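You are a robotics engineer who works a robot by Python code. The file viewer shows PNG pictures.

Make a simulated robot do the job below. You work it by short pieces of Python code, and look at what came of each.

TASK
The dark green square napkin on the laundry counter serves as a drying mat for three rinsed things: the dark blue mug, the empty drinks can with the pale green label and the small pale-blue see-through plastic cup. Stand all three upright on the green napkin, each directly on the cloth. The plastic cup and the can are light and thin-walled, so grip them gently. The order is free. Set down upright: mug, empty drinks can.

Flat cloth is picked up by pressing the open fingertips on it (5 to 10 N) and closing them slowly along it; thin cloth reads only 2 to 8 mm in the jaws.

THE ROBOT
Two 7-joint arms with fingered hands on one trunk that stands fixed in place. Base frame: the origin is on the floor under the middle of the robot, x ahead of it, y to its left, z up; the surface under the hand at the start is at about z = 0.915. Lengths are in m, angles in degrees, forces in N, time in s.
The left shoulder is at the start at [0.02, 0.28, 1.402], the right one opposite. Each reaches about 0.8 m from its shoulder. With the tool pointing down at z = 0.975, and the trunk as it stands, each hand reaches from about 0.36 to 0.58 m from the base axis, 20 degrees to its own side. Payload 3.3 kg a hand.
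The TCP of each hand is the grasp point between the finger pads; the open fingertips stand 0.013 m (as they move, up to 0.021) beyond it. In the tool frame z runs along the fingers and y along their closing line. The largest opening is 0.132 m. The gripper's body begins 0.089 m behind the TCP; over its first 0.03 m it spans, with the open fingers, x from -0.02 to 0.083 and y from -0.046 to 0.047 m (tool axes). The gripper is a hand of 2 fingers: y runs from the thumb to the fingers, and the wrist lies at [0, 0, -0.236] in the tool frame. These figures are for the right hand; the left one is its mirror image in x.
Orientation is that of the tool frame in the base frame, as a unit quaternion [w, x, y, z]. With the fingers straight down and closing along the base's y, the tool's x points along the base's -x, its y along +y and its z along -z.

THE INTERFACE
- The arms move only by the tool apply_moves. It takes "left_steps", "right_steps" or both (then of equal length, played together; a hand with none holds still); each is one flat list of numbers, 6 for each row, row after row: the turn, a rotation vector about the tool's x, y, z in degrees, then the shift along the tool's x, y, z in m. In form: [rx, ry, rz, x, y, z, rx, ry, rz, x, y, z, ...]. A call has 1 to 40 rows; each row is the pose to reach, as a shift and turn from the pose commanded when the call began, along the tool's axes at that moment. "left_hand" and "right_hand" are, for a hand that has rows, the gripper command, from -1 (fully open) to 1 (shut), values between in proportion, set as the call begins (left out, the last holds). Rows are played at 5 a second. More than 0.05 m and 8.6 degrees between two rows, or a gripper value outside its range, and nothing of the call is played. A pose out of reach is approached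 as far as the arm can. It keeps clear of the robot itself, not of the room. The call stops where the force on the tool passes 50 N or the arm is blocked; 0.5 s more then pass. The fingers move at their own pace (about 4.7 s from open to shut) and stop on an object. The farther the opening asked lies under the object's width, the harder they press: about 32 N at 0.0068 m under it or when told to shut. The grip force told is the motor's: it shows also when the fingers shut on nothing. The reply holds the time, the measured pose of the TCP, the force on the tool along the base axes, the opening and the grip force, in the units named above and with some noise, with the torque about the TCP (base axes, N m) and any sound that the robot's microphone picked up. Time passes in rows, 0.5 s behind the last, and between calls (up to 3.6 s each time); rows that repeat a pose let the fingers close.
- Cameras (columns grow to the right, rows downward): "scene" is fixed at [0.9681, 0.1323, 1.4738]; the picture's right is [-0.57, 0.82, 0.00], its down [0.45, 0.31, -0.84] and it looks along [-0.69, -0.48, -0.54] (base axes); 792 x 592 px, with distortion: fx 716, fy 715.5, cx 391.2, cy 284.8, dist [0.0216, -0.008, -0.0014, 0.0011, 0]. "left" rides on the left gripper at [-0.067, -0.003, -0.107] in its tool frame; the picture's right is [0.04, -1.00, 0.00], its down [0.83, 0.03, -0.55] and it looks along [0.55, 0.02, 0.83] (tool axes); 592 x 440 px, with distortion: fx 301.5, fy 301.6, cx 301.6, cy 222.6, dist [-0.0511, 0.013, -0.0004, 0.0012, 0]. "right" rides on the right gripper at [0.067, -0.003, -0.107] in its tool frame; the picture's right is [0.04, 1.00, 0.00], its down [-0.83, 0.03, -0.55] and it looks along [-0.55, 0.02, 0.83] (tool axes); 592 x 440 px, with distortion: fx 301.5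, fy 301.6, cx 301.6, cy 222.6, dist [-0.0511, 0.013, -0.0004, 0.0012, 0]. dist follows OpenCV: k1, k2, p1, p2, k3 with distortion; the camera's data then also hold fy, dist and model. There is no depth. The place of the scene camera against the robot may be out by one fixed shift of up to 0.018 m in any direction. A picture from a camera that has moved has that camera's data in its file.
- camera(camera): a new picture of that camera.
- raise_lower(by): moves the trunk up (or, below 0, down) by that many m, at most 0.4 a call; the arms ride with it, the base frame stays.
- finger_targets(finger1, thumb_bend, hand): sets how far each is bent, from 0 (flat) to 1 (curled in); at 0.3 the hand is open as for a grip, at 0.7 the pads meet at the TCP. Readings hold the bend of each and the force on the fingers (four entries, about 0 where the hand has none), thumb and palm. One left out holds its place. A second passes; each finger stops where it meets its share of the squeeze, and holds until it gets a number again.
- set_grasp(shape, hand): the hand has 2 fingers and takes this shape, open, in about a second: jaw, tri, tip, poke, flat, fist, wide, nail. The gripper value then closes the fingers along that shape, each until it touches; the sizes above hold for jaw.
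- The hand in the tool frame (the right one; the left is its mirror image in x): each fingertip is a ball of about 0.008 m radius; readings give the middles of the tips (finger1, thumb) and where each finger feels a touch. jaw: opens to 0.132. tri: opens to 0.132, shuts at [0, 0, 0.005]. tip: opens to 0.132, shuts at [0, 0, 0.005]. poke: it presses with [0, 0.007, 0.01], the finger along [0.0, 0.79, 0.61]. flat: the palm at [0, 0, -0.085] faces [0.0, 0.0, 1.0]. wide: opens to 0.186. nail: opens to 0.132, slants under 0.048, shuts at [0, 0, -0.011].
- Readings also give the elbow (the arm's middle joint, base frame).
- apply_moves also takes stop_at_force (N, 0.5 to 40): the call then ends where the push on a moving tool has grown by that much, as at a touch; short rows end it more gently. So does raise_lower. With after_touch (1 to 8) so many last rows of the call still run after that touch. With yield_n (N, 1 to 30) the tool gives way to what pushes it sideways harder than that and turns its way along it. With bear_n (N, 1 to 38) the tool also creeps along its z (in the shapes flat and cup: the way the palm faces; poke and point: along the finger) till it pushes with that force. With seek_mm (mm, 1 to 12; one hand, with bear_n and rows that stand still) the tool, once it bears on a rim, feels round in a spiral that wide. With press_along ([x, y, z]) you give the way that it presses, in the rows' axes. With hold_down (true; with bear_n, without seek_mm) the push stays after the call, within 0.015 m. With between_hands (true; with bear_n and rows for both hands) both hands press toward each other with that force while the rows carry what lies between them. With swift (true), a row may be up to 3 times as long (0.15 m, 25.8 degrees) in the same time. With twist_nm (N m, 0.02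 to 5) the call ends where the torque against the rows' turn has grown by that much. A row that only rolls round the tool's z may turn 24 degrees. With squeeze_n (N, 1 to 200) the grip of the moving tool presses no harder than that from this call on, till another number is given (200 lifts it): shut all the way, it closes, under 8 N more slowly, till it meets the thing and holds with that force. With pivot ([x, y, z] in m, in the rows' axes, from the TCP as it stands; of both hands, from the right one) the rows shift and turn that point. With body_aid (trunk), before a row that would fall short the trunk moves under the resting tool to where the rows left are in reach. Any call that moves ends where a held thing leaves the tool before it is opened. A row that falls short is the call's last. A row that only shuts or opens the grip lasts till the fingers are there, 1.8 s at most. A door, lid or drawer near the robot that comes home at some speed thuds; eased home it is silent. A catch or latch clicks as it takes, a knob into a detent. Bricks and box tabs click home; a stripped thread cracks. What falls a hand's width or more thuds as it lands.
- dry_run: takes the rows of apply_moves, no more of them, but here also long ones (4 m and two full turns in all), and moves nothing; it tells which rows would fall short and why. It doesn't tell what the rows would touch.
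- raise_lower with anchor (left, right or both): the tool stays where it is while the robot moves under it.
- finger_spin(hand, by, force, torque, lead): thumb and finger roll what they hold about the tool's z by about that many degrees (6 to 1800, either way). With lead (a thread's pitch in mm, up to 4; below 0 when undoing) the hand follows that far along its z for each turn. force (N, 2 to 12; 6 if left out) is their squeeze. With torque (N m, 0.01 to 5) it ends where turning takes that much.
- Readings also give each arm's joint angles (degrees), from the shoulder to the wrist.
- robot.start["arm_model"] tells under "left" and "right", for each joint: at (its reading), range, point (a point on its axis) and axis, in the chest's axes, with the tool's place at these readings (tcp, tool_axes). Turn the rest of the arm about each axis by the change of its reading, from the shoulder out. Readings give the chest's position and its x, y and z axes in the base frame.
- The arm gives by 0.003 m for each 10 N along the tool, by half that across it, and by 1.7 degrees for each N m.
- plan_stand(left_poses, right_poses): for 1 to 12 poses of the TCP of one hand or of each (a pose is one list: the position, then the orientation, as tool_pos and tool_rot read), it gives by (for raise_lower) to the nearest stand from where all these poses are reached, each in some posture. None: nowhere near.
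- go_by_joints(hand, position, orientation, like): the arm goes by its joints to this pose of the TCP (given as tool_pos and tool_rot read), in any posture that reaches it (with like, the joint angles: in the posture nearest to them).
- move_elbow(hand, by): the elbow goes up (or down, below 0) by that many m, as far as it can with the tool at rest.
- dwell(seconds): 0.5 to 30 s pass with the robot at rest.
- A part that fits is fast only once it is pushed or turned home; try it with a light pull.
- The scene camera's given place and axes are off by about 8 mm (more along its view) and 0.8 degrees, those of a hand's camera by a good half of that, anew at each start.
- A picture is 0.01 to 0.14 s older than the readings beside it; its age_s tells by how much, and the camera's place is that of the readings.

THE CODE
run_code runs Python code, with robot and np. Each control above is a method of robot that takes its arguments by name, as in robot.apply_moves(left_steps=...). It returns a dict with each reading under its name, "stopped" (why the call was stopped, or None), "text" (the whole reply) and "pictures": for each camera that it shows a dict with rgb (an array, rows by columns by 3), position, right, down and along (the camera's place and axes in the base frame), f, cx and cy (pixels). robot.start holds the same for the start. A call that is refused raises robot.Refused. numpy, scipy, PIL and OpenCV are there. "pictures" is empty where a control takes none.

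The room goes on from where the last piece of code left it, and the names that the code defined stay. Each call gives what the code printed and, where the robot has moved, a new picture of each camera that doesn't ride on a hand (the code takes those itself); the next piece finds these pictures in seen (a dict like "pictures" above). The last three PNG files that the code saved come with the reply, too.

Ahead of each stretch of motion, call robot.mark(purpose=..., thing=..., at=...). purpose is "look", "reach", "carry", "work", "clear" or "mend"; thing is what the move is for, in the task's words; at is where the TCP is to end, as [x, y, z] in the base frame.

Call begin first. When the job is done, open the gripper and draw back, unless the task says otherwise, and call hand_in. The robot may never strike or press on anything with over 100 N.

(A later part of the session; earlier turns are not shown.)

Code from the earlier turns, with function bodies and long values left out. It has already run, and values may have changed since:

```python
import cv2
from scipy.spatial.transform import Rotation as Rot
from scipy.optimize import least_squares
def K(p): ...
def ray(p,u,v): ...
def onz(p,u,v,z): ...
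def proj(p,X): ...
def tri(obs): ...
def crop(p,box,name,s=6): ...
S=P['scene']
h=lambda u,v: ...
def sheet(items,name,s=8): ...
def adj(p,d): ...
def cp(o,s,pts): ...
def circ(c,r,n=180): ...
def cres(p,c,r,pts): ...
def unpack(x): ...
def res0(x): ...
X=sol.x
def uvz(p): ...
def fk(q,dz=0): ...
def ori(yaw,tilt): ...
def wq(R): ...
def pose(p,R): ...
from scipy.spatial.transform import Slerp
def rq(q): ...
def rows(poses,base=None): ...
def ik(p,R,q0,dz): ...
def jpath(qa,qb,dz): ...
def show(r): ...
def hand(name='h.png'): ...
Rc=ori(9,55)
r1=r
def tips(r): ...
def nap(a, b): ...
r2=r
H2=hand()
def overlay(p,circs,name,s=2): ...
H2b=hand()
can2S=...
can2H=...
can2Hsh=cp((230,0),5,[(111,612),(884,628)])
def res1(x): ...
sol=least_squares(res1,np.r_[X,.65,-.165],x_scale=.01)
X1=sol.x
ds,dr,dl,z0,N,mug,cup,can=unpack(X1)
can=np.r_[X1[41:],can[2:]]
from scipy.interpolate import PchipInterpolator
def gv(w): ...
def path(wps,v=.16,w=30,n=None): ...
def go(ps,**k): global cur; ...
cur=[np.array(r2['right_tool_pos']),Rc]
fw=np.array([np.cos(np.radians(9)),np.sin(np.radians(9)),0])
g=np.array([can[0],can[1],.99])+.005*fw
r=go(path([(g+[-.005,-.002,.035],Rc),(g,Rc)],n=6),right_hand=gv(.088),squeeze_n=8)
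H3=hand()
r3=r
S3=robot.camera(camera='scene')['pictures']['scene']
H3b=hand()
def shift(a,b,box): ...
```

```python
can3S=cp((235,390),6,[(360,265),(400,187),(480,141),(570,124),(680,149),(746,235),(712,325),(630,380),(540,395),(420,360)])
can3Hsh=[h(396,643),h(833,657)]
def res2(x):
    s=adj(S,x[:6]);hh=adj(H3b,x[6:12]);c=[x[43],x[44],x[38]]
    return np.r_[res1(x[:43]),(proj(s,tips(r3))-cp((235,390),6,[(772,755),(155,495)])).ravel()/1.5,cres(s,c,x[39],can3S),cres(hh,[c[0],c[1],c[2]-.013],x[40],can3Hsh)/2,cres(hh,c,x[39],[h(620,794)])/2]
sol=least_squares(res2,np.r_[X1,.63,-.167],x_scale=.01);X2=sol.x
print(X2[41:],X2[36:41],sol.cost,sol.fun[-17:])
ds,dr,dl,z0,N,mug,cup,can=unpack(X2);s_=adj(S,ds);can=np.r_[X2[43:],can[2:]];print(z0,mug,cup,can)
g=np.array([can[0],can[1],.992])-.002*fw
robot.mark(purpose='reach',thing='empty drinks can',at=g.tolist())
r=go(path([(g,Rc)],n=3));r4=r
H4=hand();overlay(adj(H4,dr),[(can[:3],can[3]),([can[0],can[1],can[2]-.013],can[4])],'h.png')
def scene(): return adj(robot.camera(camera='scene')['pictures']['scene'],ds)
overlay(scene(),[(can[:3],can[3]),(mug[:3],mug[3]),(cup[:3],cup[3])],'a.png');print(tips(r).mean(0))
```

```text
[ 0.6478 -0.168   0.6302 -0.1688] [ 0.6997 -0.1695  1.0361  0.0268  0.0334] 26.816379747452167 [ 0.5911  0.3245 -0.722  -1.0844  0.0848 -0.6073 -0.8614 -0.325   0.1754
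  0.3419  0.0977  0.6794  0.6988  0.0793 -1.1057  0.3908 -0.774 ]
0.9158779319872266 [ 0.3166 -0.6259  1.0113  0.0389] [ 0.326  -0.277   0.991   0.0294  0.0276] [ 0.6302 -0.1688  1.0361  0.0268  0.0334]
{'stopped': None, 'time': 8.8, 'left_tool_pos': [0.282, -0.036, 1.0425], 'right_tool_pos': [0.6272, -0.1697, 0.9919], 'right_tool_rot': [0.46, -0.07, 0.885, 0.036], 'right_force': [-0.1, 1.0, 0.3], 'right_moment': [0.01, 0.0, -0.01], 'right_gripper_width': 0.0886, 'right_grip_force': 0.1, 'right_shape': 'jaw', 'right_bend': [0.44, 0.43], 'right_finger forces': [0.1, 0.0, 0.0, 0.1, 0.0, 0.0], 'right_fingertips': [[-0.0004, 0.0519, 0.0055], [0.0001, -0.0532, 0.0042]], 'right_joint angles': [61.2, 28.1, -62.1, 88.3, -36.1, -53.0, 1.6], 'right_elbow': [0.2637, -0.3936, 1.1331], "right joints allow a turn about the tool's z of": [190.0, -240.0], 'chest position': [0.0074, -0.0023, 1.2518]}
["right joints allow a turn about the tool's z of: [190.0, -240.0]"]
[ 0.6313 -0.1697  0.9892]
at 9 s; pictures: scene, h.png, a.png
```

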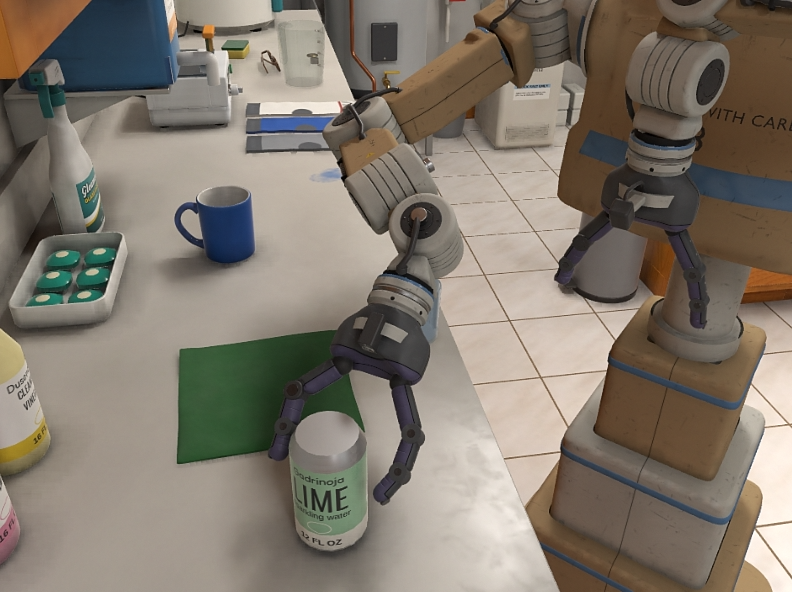

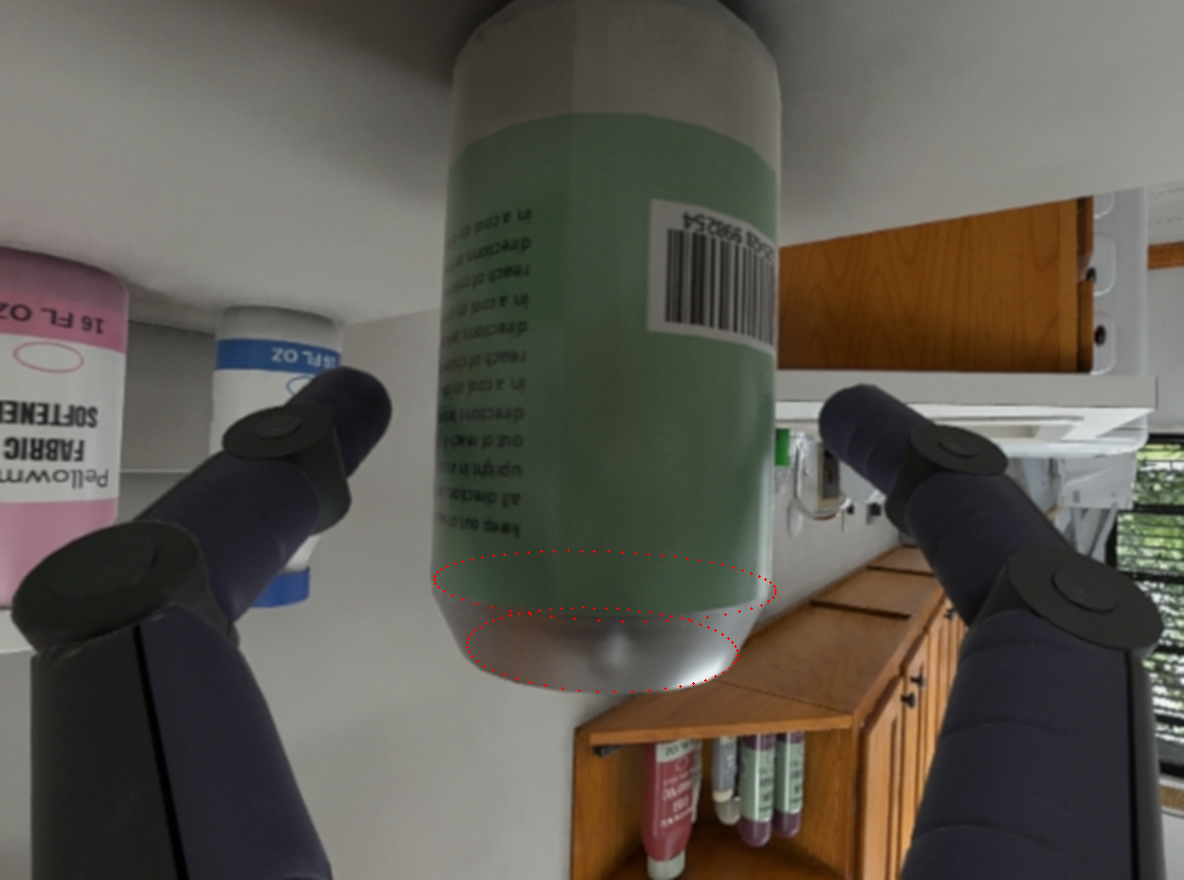

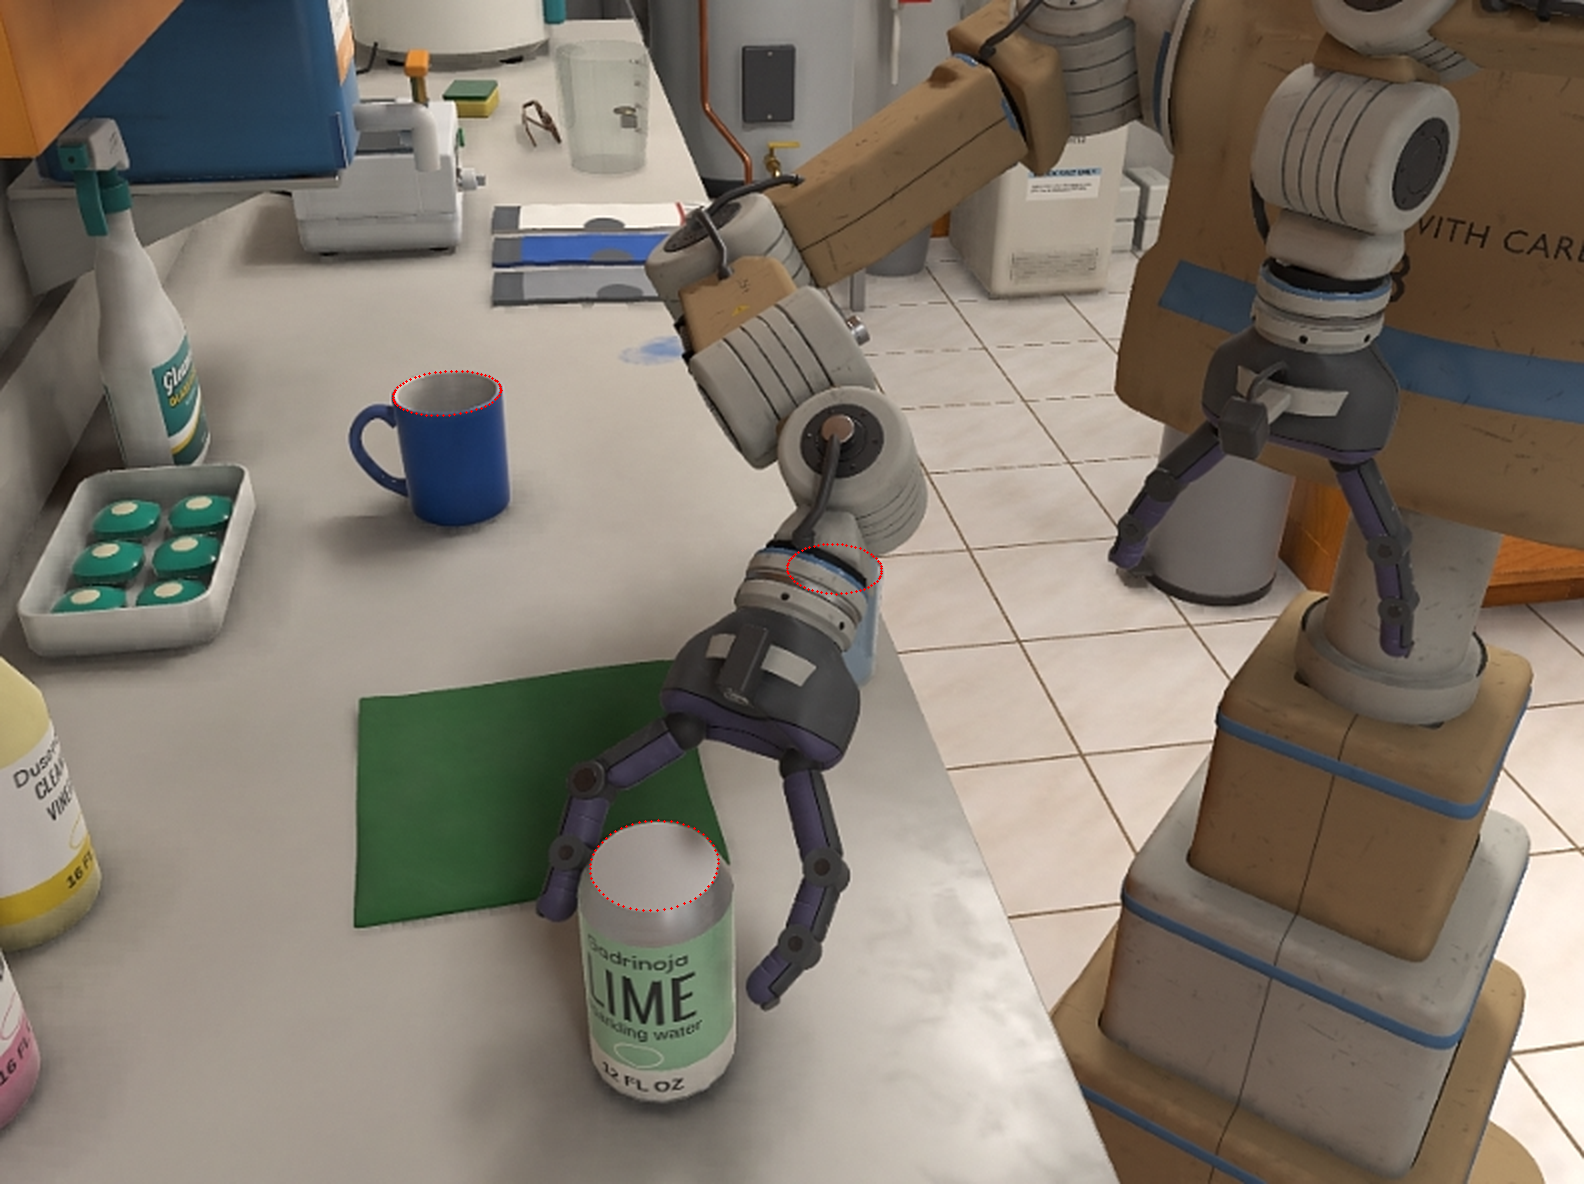

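```python
r=go([tuple(cur)],right_hand=1,squeeze_n=3.5);r5=r
H5=hand();overlay(adj(H5,dr),[(can[:3],can[3]),([can[0],can[1],can[2]-.013],can[4])],'h.png');print(tips(r))
```

```text
{'stopped': None, 'time': 11.5, 'left_tool_pos': [0.282, -0.036, 1.0425], 'right_tool_pos': [0.6275, -0.1697, 0.9919], 'right_tool_rot': [0.46, -0.07, 0.885, 0.036], 'right_force': [-0.7, -0.1, -0.2], 'right_mean force': [0.01, 0.0, 0.1], 'right_moment': [0.02, -0.01, 0.01], 'right_gripper_width': 0.0596, 'right_grip_force': 3.5, 'right_shape': 'jaw', 'right_bend': [0.57, 0.47], 'right_finger forces': [3.7, 0.1, 0.0, 0.1, 3.8, 0.0], 'right_fingertips': [[0.0001, 0.0288, 0.0052], [0.0005, -0.048, 0.0038]], 'right_touch': [[0.0004, 0.0236, 0.0052], [-0.0006, -0.0419, 0.0024]], 'right_joint angles': [61.2, 28.1, -62.1, 88.2, -36.2, -52.9, 1.6], 'right_elbow': [0.2637, -0.3936, 1.1331], "right joints allow a turn about the tool's z of": [190.0, -240.0], 'chest position': [0.0075, -0.0023, 1.2518]}
["right joints allow a turn about the tool's z of: [190.0, -240.0]"]
[[ 0.6271 -0.1406  0.9888]
 [ 0.6378 -0.2167  0.9893]]
at 12 s; pictures: scene, h.png
```

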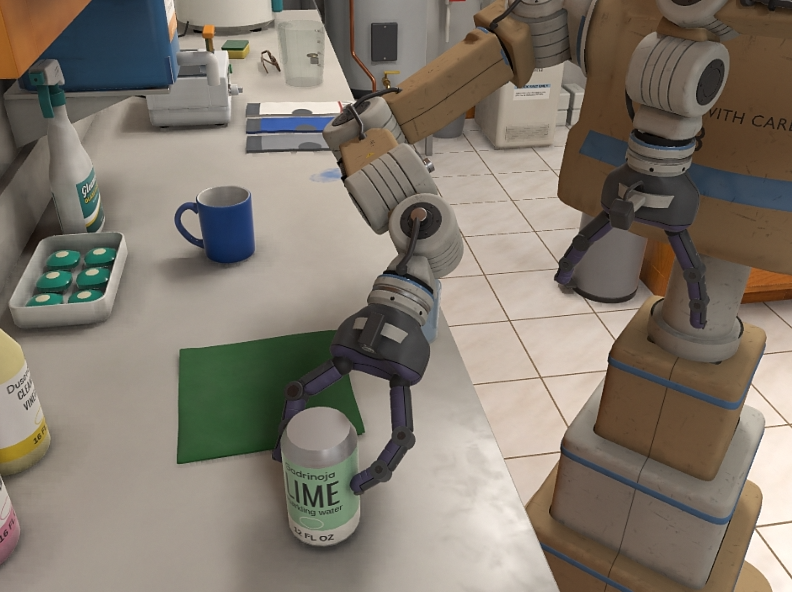

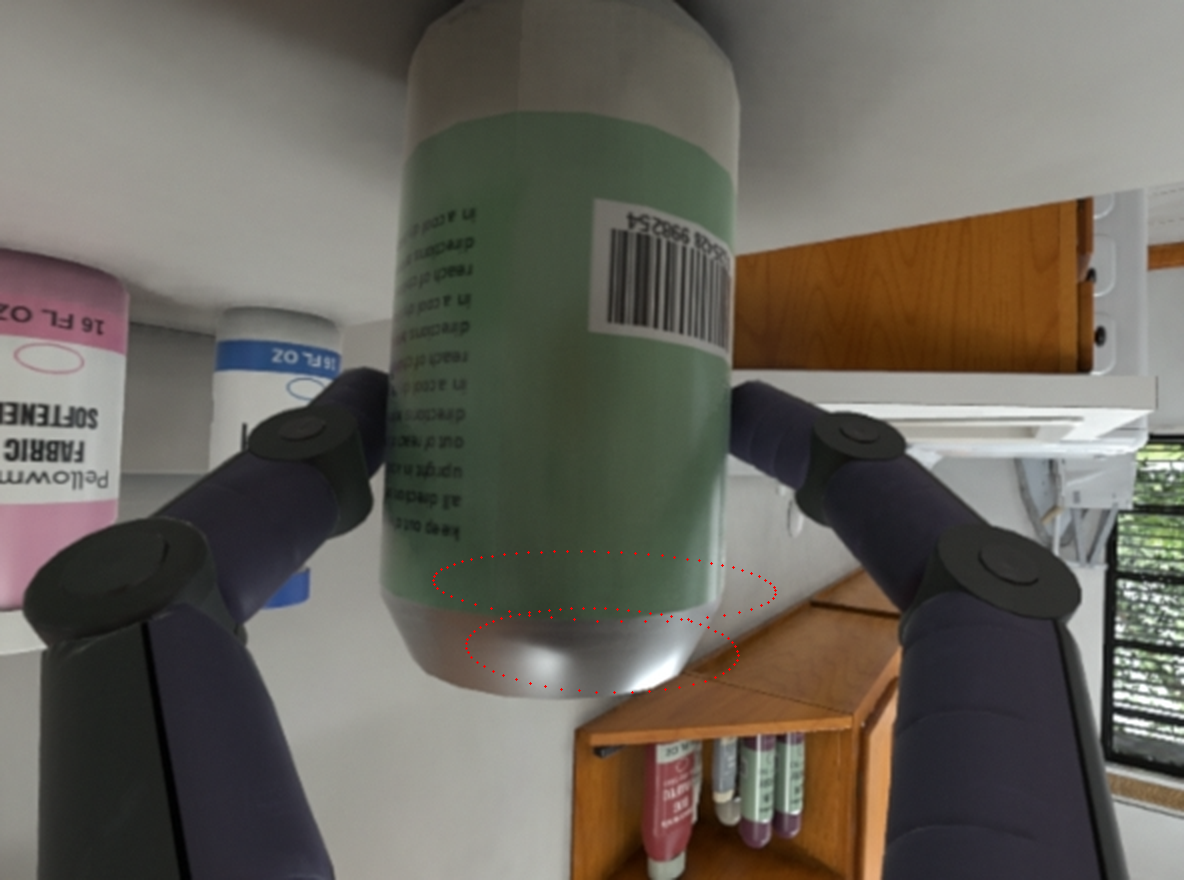

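```python
pcan=nap(.044,-.033);print(pcan)
Rc2=ori(14,55);off=Rc2.apply([0,-.0092,.003])
t=np.array([pcan[0]-off[0],pcan[1]-off[1],.994])
robot.mark(purpose='carry',thing='empty drinks can',at=t.tolist())
a=cur[0];d=t-a;d[2]=0
r=go(path([(a+.03*d+[0,0,.022],Rc),(a+.5*d+[0,0,.04],ori(11.5,55)),(t-.04*d+[0,0,.028],Rc2),(t+[0,0,.012],Rc2)],v=.11));r6=r
H6=hand();c=cur[0]+off
overlay(adj(H6,dr),[([c[0],c[1],can[2]+.014],can[3]),([c[0],c[1],can[2]+.001],can[4]),([c[0],c[1],z0+.014+.006],can[4])],'h.png')
overlay(scene(),[([c[0],c[1],can[2]+.014],can[3]),([c[0],c[1],z0+.002],can[4]),(mug[:3],mug[3]),(cup[:3],cup[3])],'a.png')
```

```text
[ 0.5263 -0.3004]
{'stopped': None, 'time': 14.3, 'left_tool_pos': [0.2819, -0.0362, 1.0425], 'right_tool_pos': [0.5191, -0.2925, 1.0055], 'right_tool_rot': [0.459, -0.108, 0.88, 0.058], 'right_force': [0.2, 0.4, 0.0], 'right_moment': [-0.04, 0.01, 0.0], 'right_gripper_width': 0.0591, 'right_grip_force': 3.6, 'right_shape': 'jaw', 'right_bend': [0.57, 0.47], 'right_finger forces': [3.7, 0.0, 0.0, 0.0, 3.6, 0.1], 'right_fingertips': [[0.0001, 0.0288, 0.0052], [0.0005, -0.048, 0.0038]], 'right_touch': [[-0.0002, 0.0229, 0.0063], [-0.0002, -0.0419, 0.0028]], 'right_joint angles': [44.7, 60.0, -46.8, 118.8, -42.7, -41.0, 6.5], 'right_elbow': [0.1476, -0.5192, 1.1473], "right joints allow a turn about the tool's z of": [180.0, -180.0], 'chest position': [0.0071, -0.003, 1.2525]}
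["right joints allow a turn about the tool's z of: [180.0, -180.0]"]
at 14 s; pictures: scene, h.png, a.png
```

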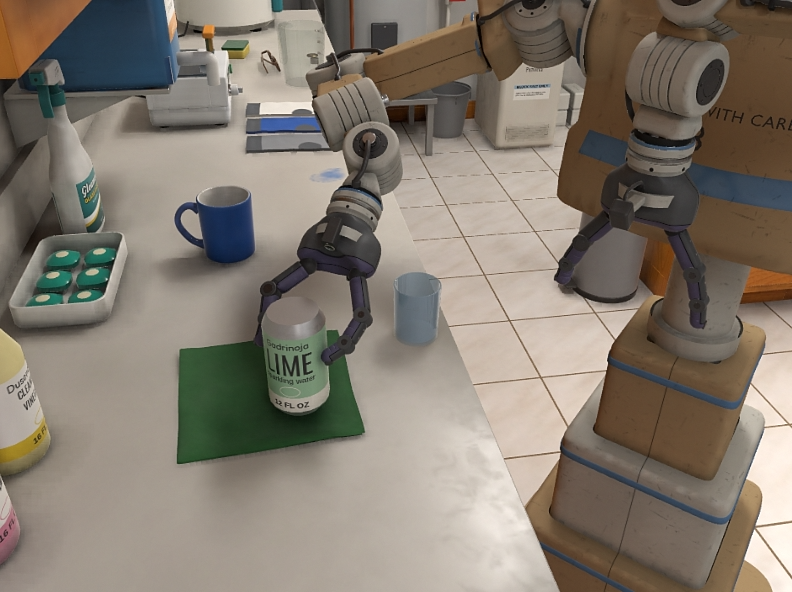

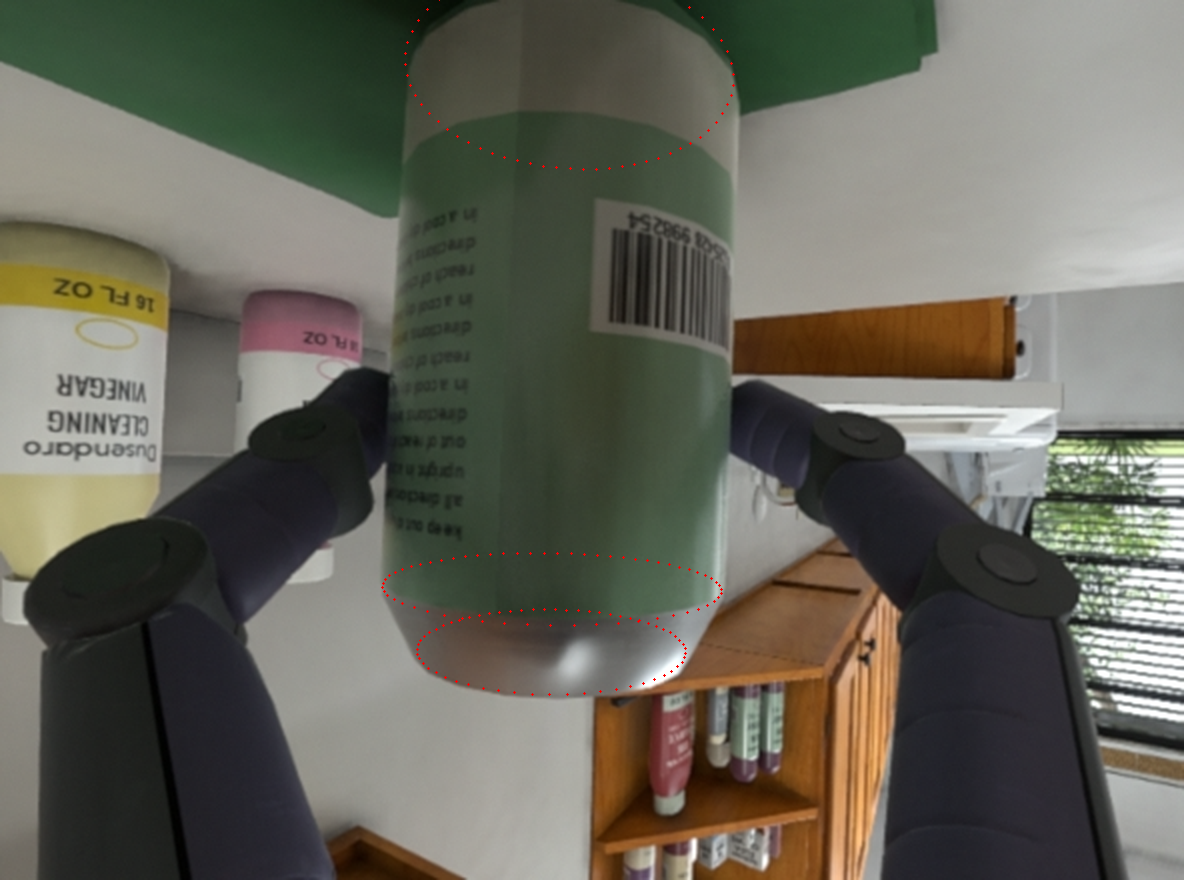

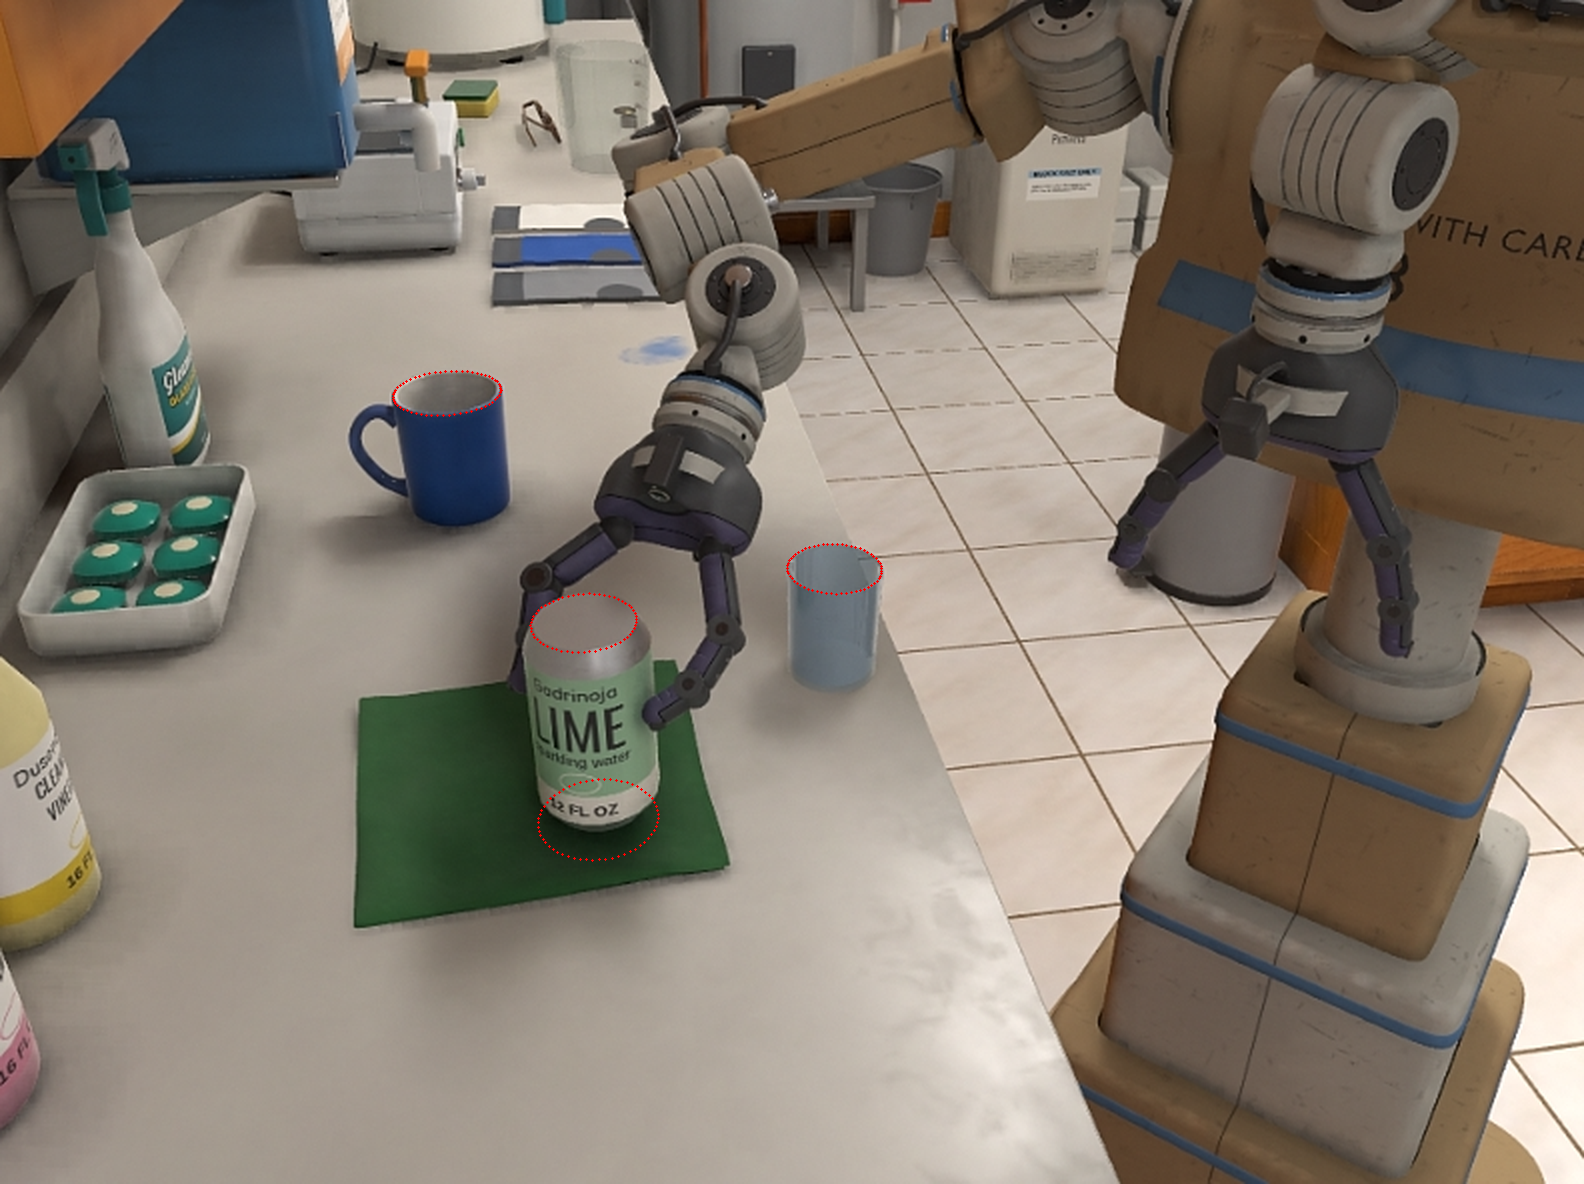

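```python
def down(zs,**k): return go([(np.array([cur[0][0],cur[0][1],z]),cur[1]) for z in zs],**k)
r=down([1.002,.999,.997,.9955,.9945,.9935,.9925],stop_at_force=1.5);H7=hand()
```

```text
resync
{'stopped': "stopped in row 4 (right hand): the force on the tool changed by as much as was asked; the commanded pose now lies on the row's line, as far along as the tool got", 'time': 15.7, 'left_tool_pos': [0.282, -0.0362, 1.0424], 'right_tool_pos': [0.5216, -0.2927, 0.9966], 'right_tool_rot': [0.459, -0.108, 0.88, 0.058], 'right_force': [-0.3, -0.4, -0.9], 'right_moment': [0.01, 0.01, -0.02], 'right_gripper_width': 0.0591, 'right_grip_force': 3.1, 'right_shape': 'jaw', 'right_bend': [0.57, 0.47], 'right_finger forces': [3.8, 0.0, 0.0, 0.0, 3.7, 0.0], 'right_fingertips': [[0.0001, 0.0288, 0.0052], [0.0005, -0.048, 0.0038]], 'right_touch': [[0.0002, 0.0231, 0.0067], [0.0006, -0.0419, 0.0032]], 'right_joint angles': [43.5, 59.7, -47.1, 118.2, -40.4, -41.2, 4.4], 'right_elbow': [0.1476, -0.5194, 1.144], "right joints allow a turn about the tool's z of": [190.0, -180.0], 'chest position': [0.0072, -0.0029, 1.2525]}
["right joints allow a turn about the tool's z of: [190.0, -180.0]", "stopped in row 4 (right hand): the force on the tool changed by as much as was asked; the commanded pose now lies on the row's line, as far along as the tool got"]
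at 16 s; pictures: scene, h.png
```

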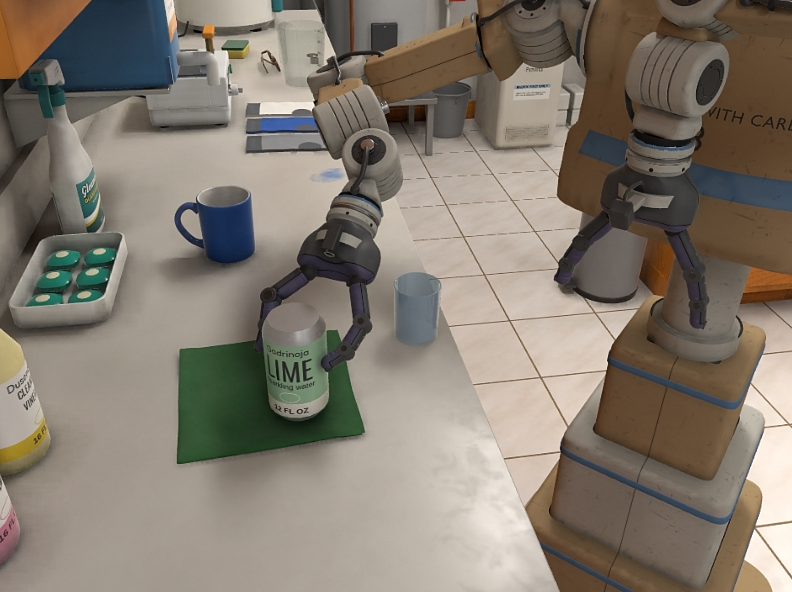

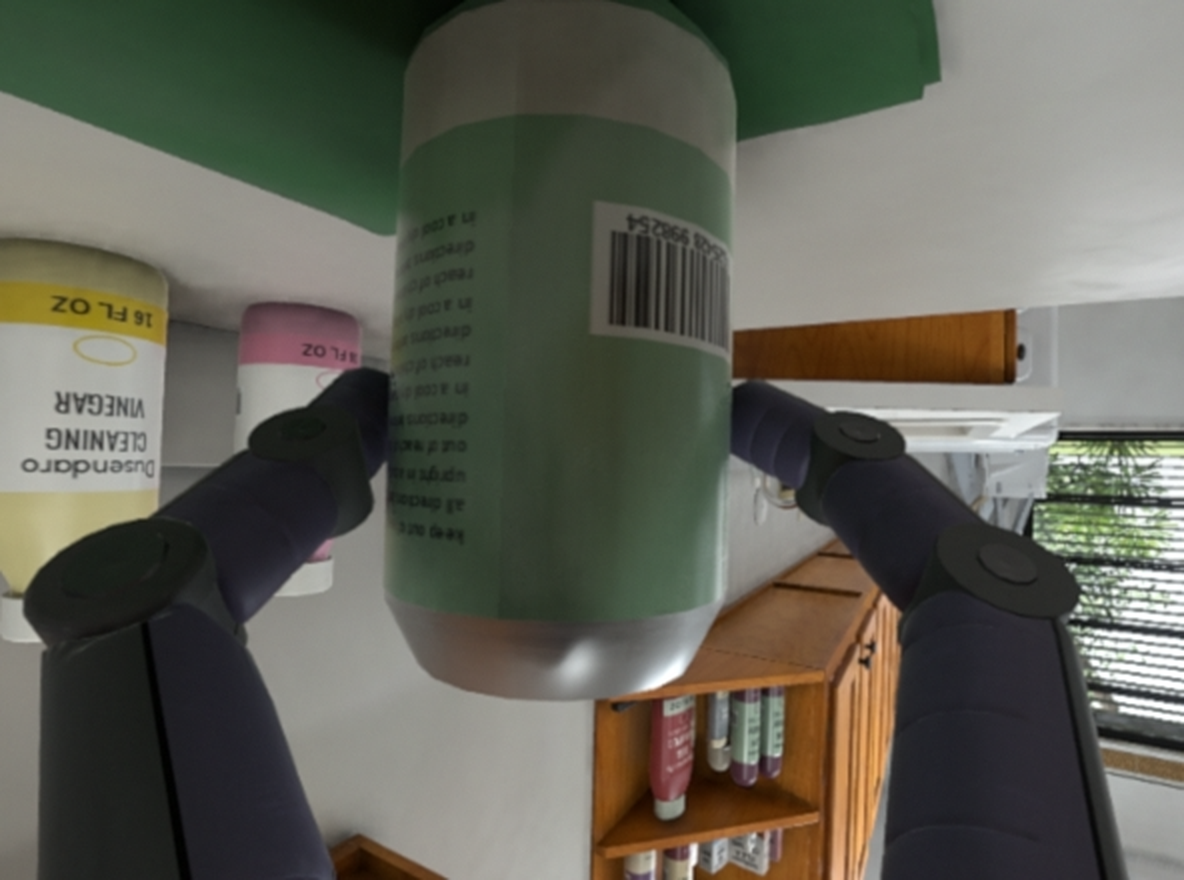

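```python
robot.mark(purpose='clear',thing='empty drinks can',at=[.46,-.31,1.07])
r=go([tuple(cur)],right_hand=gv(.106));r8=r;H8=hand()
def intool(H,r,uv,x=.012):
    p=adj(H,dr);R=rq(r['right_tool_rot']);o=R.inv().apply(p['position']-np.array(r['right_tool_pos']));d=R.inv().apply(ray(p,*h(*uv)));return o+d*(x-o[0])/d[0]
print('0.088',[intool(H4,r4,uv) for uv in [(115,565),(275,427),(1084,585),(953,440)]])
print('0.132',[intool(H2b,r2,uv) for uv in [(140,560),(187,423),(1078,586),(1018,452)]])
print('held',[intool(H5,r5,uv) for uv in [(122,563),(303,427),(1007,567),(858,429)]])
```

```text
{'stopped': None, 'time': 17.1, 'left_tool_pos': [0.282, -0.0361, 1.0425], 'right_tool_pos': [0.5216, -0.2927, 0.9968], 'right_tool_rot': [0.459, -0.108, 0.88, 0.058], 'right_force': [-0.1, 1.1, 0.2], 'right_mean force': [-0.04, 0.1, 0.09], 'right_moment': [-0.02, -0.01, 0.02], 'right_gripper_width': 0.1057, 'right_grip_force': 0.0, 'right_shape': 'jaw', 'right_bend': [0.38, 0.37], 'right_finger forces': [0.0, 0.0, 0.0, 0.0, 0.0, 0.0], 'right_fingertips': [[0.0003, 0.0605, 0.005], [0.0008, -0.0613, 0.0046]], 'right_joint angles': [43.5, 59.7, -47.1, 118.2, -40.4, -41.2, 4.4], 'right_elbow': [0.1476, -0.5194, 1.144], "right joints allow a turn about the tool's z of": [190.0, -180.0], 'chest position': [0.0071, -0.0029, 1.2525]}
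["right joints allow a turn about the tool's z of: [190.0, -180.0]"]
0.088 [array([ 0.012 , -0.0566, -0.0545]), array([ 0.012 , -0.0516, -0.0248]), array([ 0.012 ,  0.0559, -0.053 ]), array([ 0.012 ,  0.055 , -0.0217])]
0.132 [array([ 0.012 , -0.0535, -0.054 ]), array([ 0.012 , -0.0648, -0.025 ]), array([ 0.012 ,  0.056 , -0.0534]), array([ 0.012 ,  0.0653, -0.0247])]
held [array([ 0.012 , -0.056 , -0.0541]), array([ 0.012 , -0.0473, -0.0244]), array([ 0.012 ,  0.048 , -0.0502]), array([ 0.012 ,  0.0403, -0.0193])]
at 17 s; pictures: scene, h.png
```

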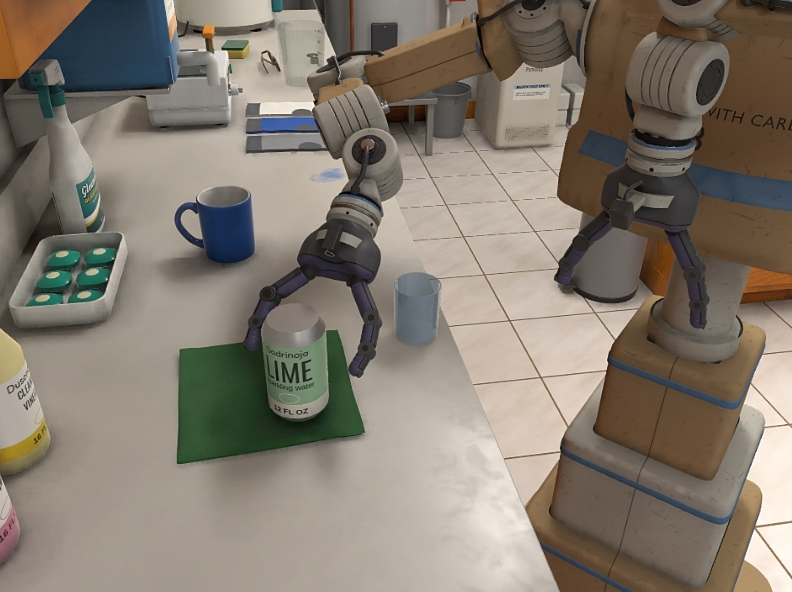

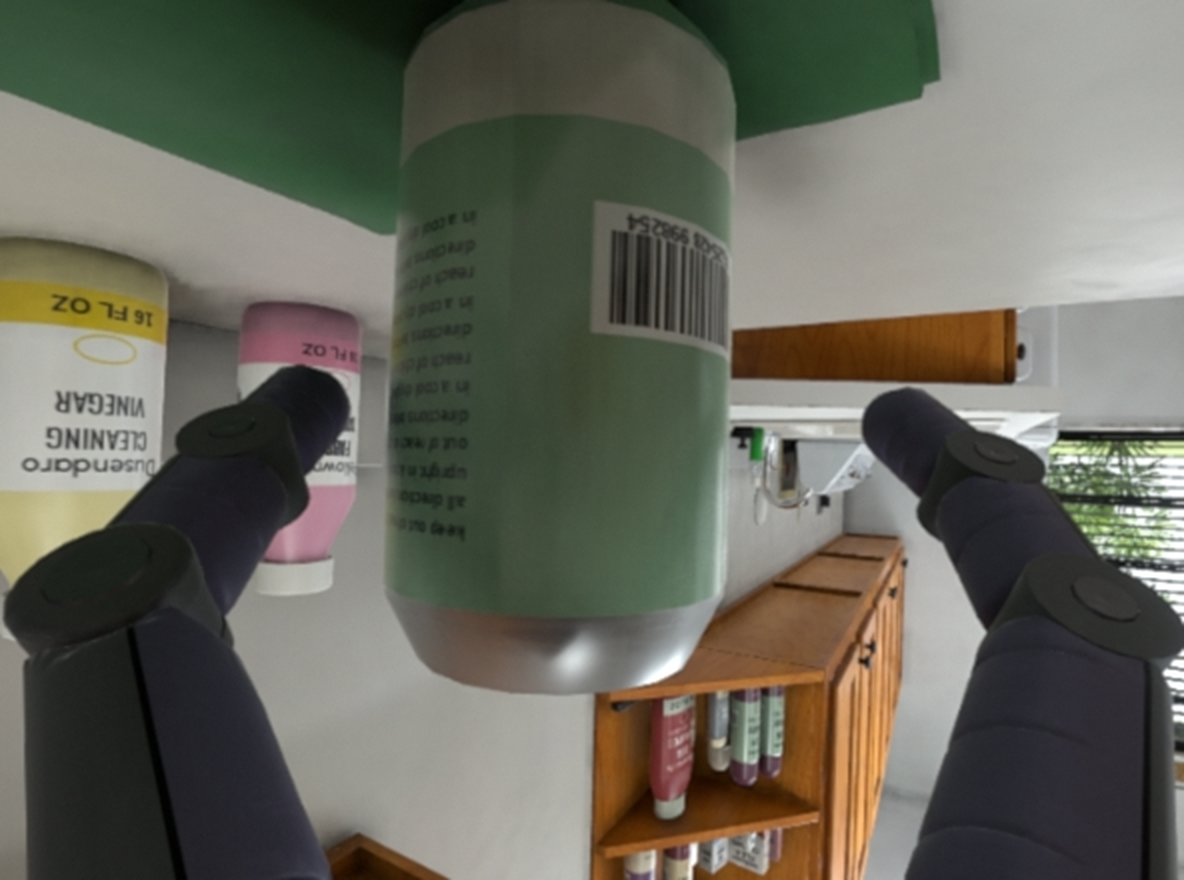

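```python
def spheres(w):
    o=[]
    for s in(1,-1):
        ch=[(w/2+.008,.005,.010),(.036+.24*w,-.02,.012),(.059,-.051,.013),(.032,-.09,.014),(.025,-.115,.024)]
        for a,b in zip(ch,ch[1:]):
            for t in np.linspace(0,1,4): y,z,rr=np.array(a)*(1-t)+np.array(b)*t;o.append([0,s*y,z,rr])
    o+=[[.067,0,-.107,.023],[.04,0,-.11,.02],[0,0,-.107,.024]]
    return np.array(o)
def clear(p,R,w,cyl):
    s=spheres(w);c=R.apply(s[:,:3])+p
    a=np.hypot(c[:,0]-cyl[0],c[:,1]-cyl[1])-cyl[3];b=c[:,2]-cyl[2]
    d=np.where((a<0)&(b<0),np.maximum(a,b),np.hypot(np.maximum(a,0),np.maximum(b,0)))-s[:,3]
    return round(float(d.min()),3)
def tcp_for(xy,z,R): return np.array([xy[0],xy[1],z])-R.apply([0,0,.0045])
canN=[.5265,-.3,1.041,.033]
for ab in((-.022,.040),(-.03,.041),(-.036,.041)):
    pm=nap(*ab);print(ab,pm,'gap can',np.linalg.norm(pm-canN[:2])-.072,'gap cup',np.linalg.norm(pm-nap(-.05,-.051))-.068)
    for t in(20,30):
        print(' tilt',t,[(y,clear(tcp_for(pm,.99,ori(y,t)),ori(y,t),.104,canN)) for y in(-20,-30,-40,-50,-60)])
pmug=nap(-.03,.041);pcup=nap(-.049,-.051);mugN=[*pmug,1.016,.039]
for t in(0,8):
    print('cup tilt',t,[(y,clear(tcp_for(pcup,.975,ori(y,t)),ori(y,t),.09,canN),clear(tcp_for(pcup,.975,ori(y,t)),ori(y,t),.09,mugN)) for y in(-30,-20,-10,0,10)])
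for tm,ym,yp in((30,-35,-40),(25,-40,-40),(30,-40,-45),(35,-40,-40)):
    Rm=ori(ym,tm);Rp=ori(yp,tm);Ru=ori(-5,0)
    W=[([.465,-.31,1.06],ori(12,50)),([.38,-.46,1.07],ori(-10,40)),([.29,-.605,1.055],Rm),([.316,-.626,.987],Rm),([.316,-.626,1.02],Rm),([*pmug,1.02],Rp),([*pmug,.99],Rp),([.49,-.39,1.07],Rp),([.326,-.277,1.04],Ru),([.326,-.277,.97],Ru),([*pcup,.975],Ru),([.42,-.357,1.1],Ru)]
    print(tm,ym,yp,robot.dry_run(right_steps=rows(W))['text'])
```

```text
(-0.022, 0.04) [ 0.5369 -0.3976] gap can 0.026138174328316 gap cup 0.028155801308551096
 tilt 20 [(-20, -0.008), (-30, -0.002), (-40, 0.007), (-50, 0.015), (-60, 0.009)]
 tilt 30 [(-20, -0.013), (-30, -0.01), (-40, -0.002), (-50, 0.003), (-60, -0.005)]
(-0.03, 0.041) [ 0.5323 -0.4042] gap can 0.03235571870625174 gap cup 0.026998131928788763
 tilt 20 [(-20, -0.003), (-30, 0.002), (-40, 0.009), (-50, 0.018), (-60, 0.011)]
 tilt 30 [(-20, -0.007), (-30, -0.005), (-40, 0.001), (-50, 0.006), (-60, -0.001)]
(-0.036, 0.041) [ 0.5283 -0.4087] gap can 0.03666991111257793 gap cup 0.0258266991157102
 tilt 20 [(-20, 0.001), (-30, 0.004), (-40, 0.011), (-50, 0.02), (-60, 0.014)]
 tilt 30 [(-20, -0.002), (-30, -0.002), (-40, 0.003), (-50, 0.009), (-60, 0.003)]
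cup tilt 0 [(-30, 0.002, 0.059), (-20, 0.011, 0.051), (-10, 0.02, 0.042), (0, 0.031, 0.032), (10, 0.039, 0.022)]
cup tilt 8 [(-30, 0.006, 0.059), (-20, 0.015, 0.052), (-10, 0.025, 0.043), (0, 0.034, 0.034), (10, 0.043, 0.024)]
30 -35 -40 right hand would fall short: row 3 (row 3: joint 5 at its end (1 is at the shoulder); short by 0.157 m and 25.0 degrees; another posture of the arm reaches the last pose; with body_aid the robot looks for a place from which the rows are in reach)
right fingertips at the last pose, as now bent (base frame): [[0.424, -0.295, 1.097], [0.414, -0.417, 1.097]]
25 -40 -40 right hand would fall short: row 3, 7 (row 3: joint 5 at its end (1 is at the shoulder); short by 0.165 m and 32.0 degrees; another posture of the arm reaches the last pose; with body_aid the robot looks for a place from which the rows are in reach)
right fingertips at the last pose, as now bent (base frame): [[0.424, -0.295, 1.097], [0.414, -0.417, 1.097]]
30 -40 -45 right hand would fall short: row 3, 6, 7 (row 3: joint 5 at its end (1 is at the shoulder); short by 0.164 m and 31.0 degrees; another posture of the arm reaches the last pose; with body_aid the robot looks for a place from which the rows are in reach)
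right fingertips at the last pose, as now bent (base frame): [[0.424, -0.295, 1.097], [0.414, -0.417, 1.097]]
35 -40 -40 right hand would fall short: row 3, 6, 7 (row 3: joint 5 at its end (1 is at the shoulder); short by 0.16 m and 29.0 degrees; another posture of the arm reaches the last pose; with body_aid the robot looks for a place from which the rows are in reach)
right fingertips at the last pose, as now bent (base frame): [[0.424, -0.295, 1.097], [0.414, -0.417, 1.097]]
at 17 s; pictures: scene
```

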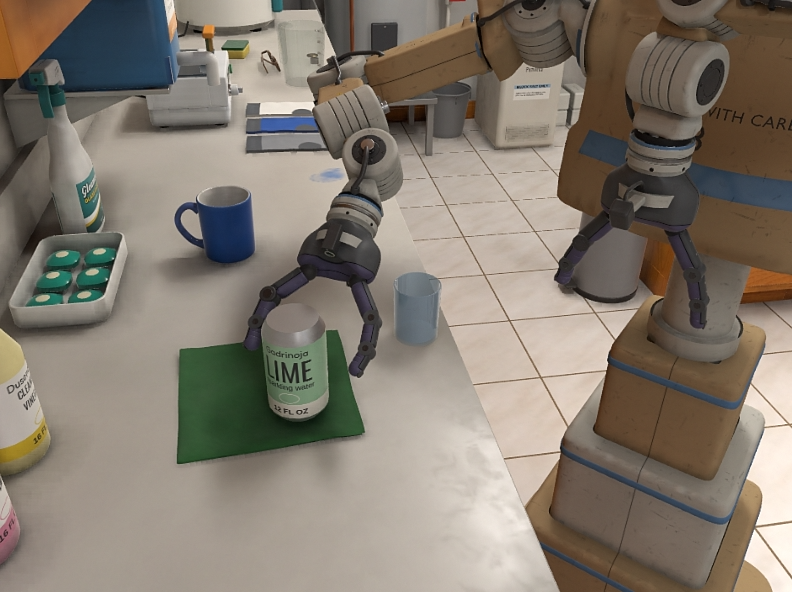

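```python
for t in(30,40,45):
    print(' tilt',t,[(y,clear(tcp_for(pmug,.99,ori(y,t)),ori(y,t),.104,canN)) for y in(10,20,25,30,40)])
save=list(cur)
for tm,ym,yp in((35,-20,28),(40,-20,28),(45,-20,28),(35,-30,28),(40,-10,28),(45,-30,28)):
    Rm=ori(ym,tm);Rp=ori(yp,tm);Ru=ori(0,0);cur=list(save)
    gm=tcp_for(mug,.985,Rm);pm=gm-Rm.apply([0,0,.065])
    segs=[[([.462,-.315,1.05],ori(14,52)),([.375,-.45,1.06],ori(0,46)),(pm,Rm)],[(gm,Rm)],[(gm+[0,0,.03],Rm),([*pmug,1.02],Rp),([*pmug,.995],Rp)]]
    ps=[]
    for sg,n in zip(segs,(16,3,14)): ps+=path(sg,n=n);cur=list(ps[-1])
    cur=list(save)
    print(tm,ym,yp,robot.dry_run(right_steps=rows(ps))['text'].split('\n')[0])
cur=list(save)
```

```text
tilt 30 [(10, 0.002), (20, 0.007), (25, 0.01), (30, 0.014), (40, 0.024)]
 tilt 40 [(10, 0.002), (20, 0.007), (25, 0.01), (30, 0.014), (40, 0.024)]
 tilt 45 [(10, 0.002), (20, 0.007), (25, 0.01), (30, 0.014), (40, 0.023)]
35 -20 28 every row is in reach
40 -20 28 every row is in reach
45 -20 28 every row is in reach
35 -30 28 every row is in reach
40 -10 28 every row is in reach
45 -30 28 every row is in reach
at 17 s; pictures: scene
```

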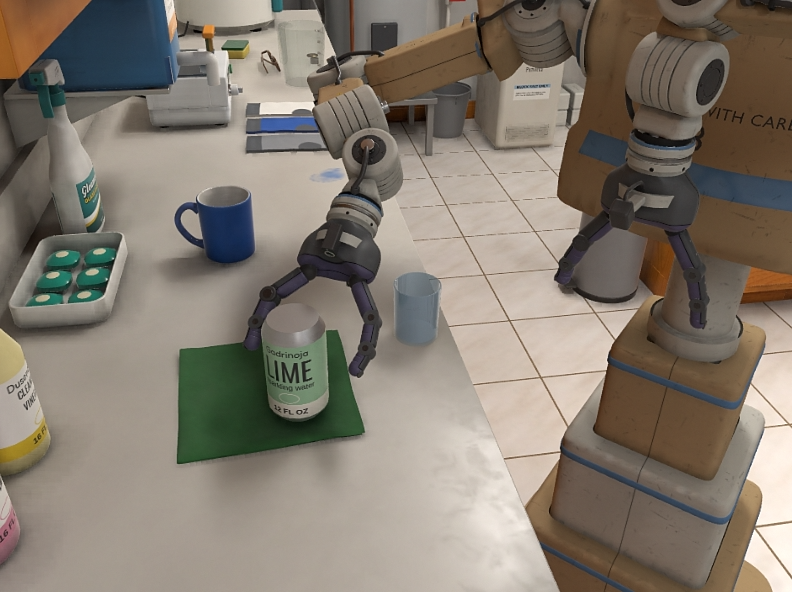

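```python
Rm=ori(-25,40);Rp=ori(40,40)
gm=tcp_for(mug,.984,Rm);pm=gm-Rm.apply([0,0,.07])
p1=path([([.462,-.3075,1.045],ori(14,54))],n=4);cur=list(p1[-1])
p2=path([([.372,-.445,1.06],ori(0,47)),(pm,Rm)],v=.2);cur=list(p2[-1])
p3=path([(gm,Rm)],n=3);cur=list(p3[-1])
p4=path([(gm+[0,0,.03],Rm),([*pmug,1.02],Rp),([*pmug,.995],Rp)],n=14);cur=list(save)
dr_=robot.dry_run(right_steps=rows(p1+p2+p3+p4))['text'];print(dr_)
cl=[[clear(p,R,.106,c) for p,R in p1+p2] for c in (canN,cup[:4],mug)];print(cl)
if dr_.startswith('every') and np.min(cl)>.002:
    r=go(p1)
    robot.mark(purpose='reach',thing='dark blue mug',at=gm.tolist())
    r=go(p2,right_hand=gv(.118));r9=r
    H9=hand();overlay(adj(H9,dr),[(mug[:3],mug[3])],'h.png')
    overlay(scene(),[(canN[:3],can[3]),(mug[:3],mug[3]),(cup[:3],cup[3])],'a.png')
```

```text
every row is in reach
right fingertips at the last pose, as now bent (base frame): [[0.495, -0.355, 0.993], [0.573, -0.449, 0.994]]
[[0.011, 0.017, 0.029, 0.037, 0.049, 0.053, 0.065, 0.085, 0.11, 0.14, 0.17, 0.201, 0.231, 0.258, 0.279, 0.294], [0.031, 0.031, 0.04, 0.048, 0.056, 0.07, 0.079, 0.081, 0.09, 0.106, 0.13, 0.156, 0.182, 0.205, 0.224, 0.238], [0.246, 0.239, 0.233, 0.231, 0.22, 0.2, 0.175, 0.148, 0.116, 0.083, 0.051, 0.032, 0.027, 0.023, 0.026, 0.035]]
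{'stopped': None, 'time': 18.3, 'left_tool_pos': [0.282, -0.0361, 1.0424], 'right_tool_pos': [0.459, -0.3071, 1.0463], 'right_tool_rot': [0.45, -0.11, 0.884, 0.054], 'right_force': [0.4, 0.2, 0.0], 'right_moment': [0.0, -0.02, 0.01], 'right_gripper_width': 0.1062, 'right_grip_force': 0.1, 'right_shape': 'jaw', 'right_bend': [0.38, 0.37], 'right_finger forces': [0.0, 0.1, 0.1, 0.0, 0.0, 0.0], 'right_fingertips': [[0.0003, 0.0605, 0.005], [0.0005, -0.0618, 0.0044]], 'right_joint angles': [49.9, 69.8, -43.7, 135.1, -58.5, -39.0, 27.6], 'right_elbow': [0.1265, -0.5485, 1.1893], "right joints allow a turn about the tool's z of": [140.0, -200.0], 'chest position': [0.0068, -0.003, 1.2525]}
["right joints allow a turn about the tool's z of: [140.0, -200.0]"]
resync
{'stopped': None, 'time': 21.7, 'left_tool_pos': [0.2819, -0.036, 1.0425], 'right_tool_pos': [0.271, -0.6044, 1.0464], 'right_tool_rot': [0.333, 0.205, 0.917, -0.074], 'right_force': [0.4, 0.0, 0.6], 'right_moment': [0.0, 0.02, 0.02], 'right_gripper_width': 0.1158, 'right_grip_force': 0.2, 'right_shape': 'jaw', 'right_bend': [0.34, 0.35], 'right_finger forces': [0.0, 0.0, 0.0, 0.0, 0.0, 0.1], 'right_fingertips': [[-0.0001, 0.0659, 0.0059], [0.0004, -0.0682, 0.0046]], 'right_joint angles': [52.1, 127.9, -68.8, 131.8, -34.0, -13.8, 34.1], 'right_elbow': [-0.0936, -0.5267, 1.3591], "right joints allow a turn about the tool's z of": [140.0, -200.0], 'chest position': [0.0053, -0.0029, 1.2521]}
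["right joints allow a turn about the tool's z of: [140.0, -200.0]"]
at 22 s; pictures: scene, h.png, a.png
```

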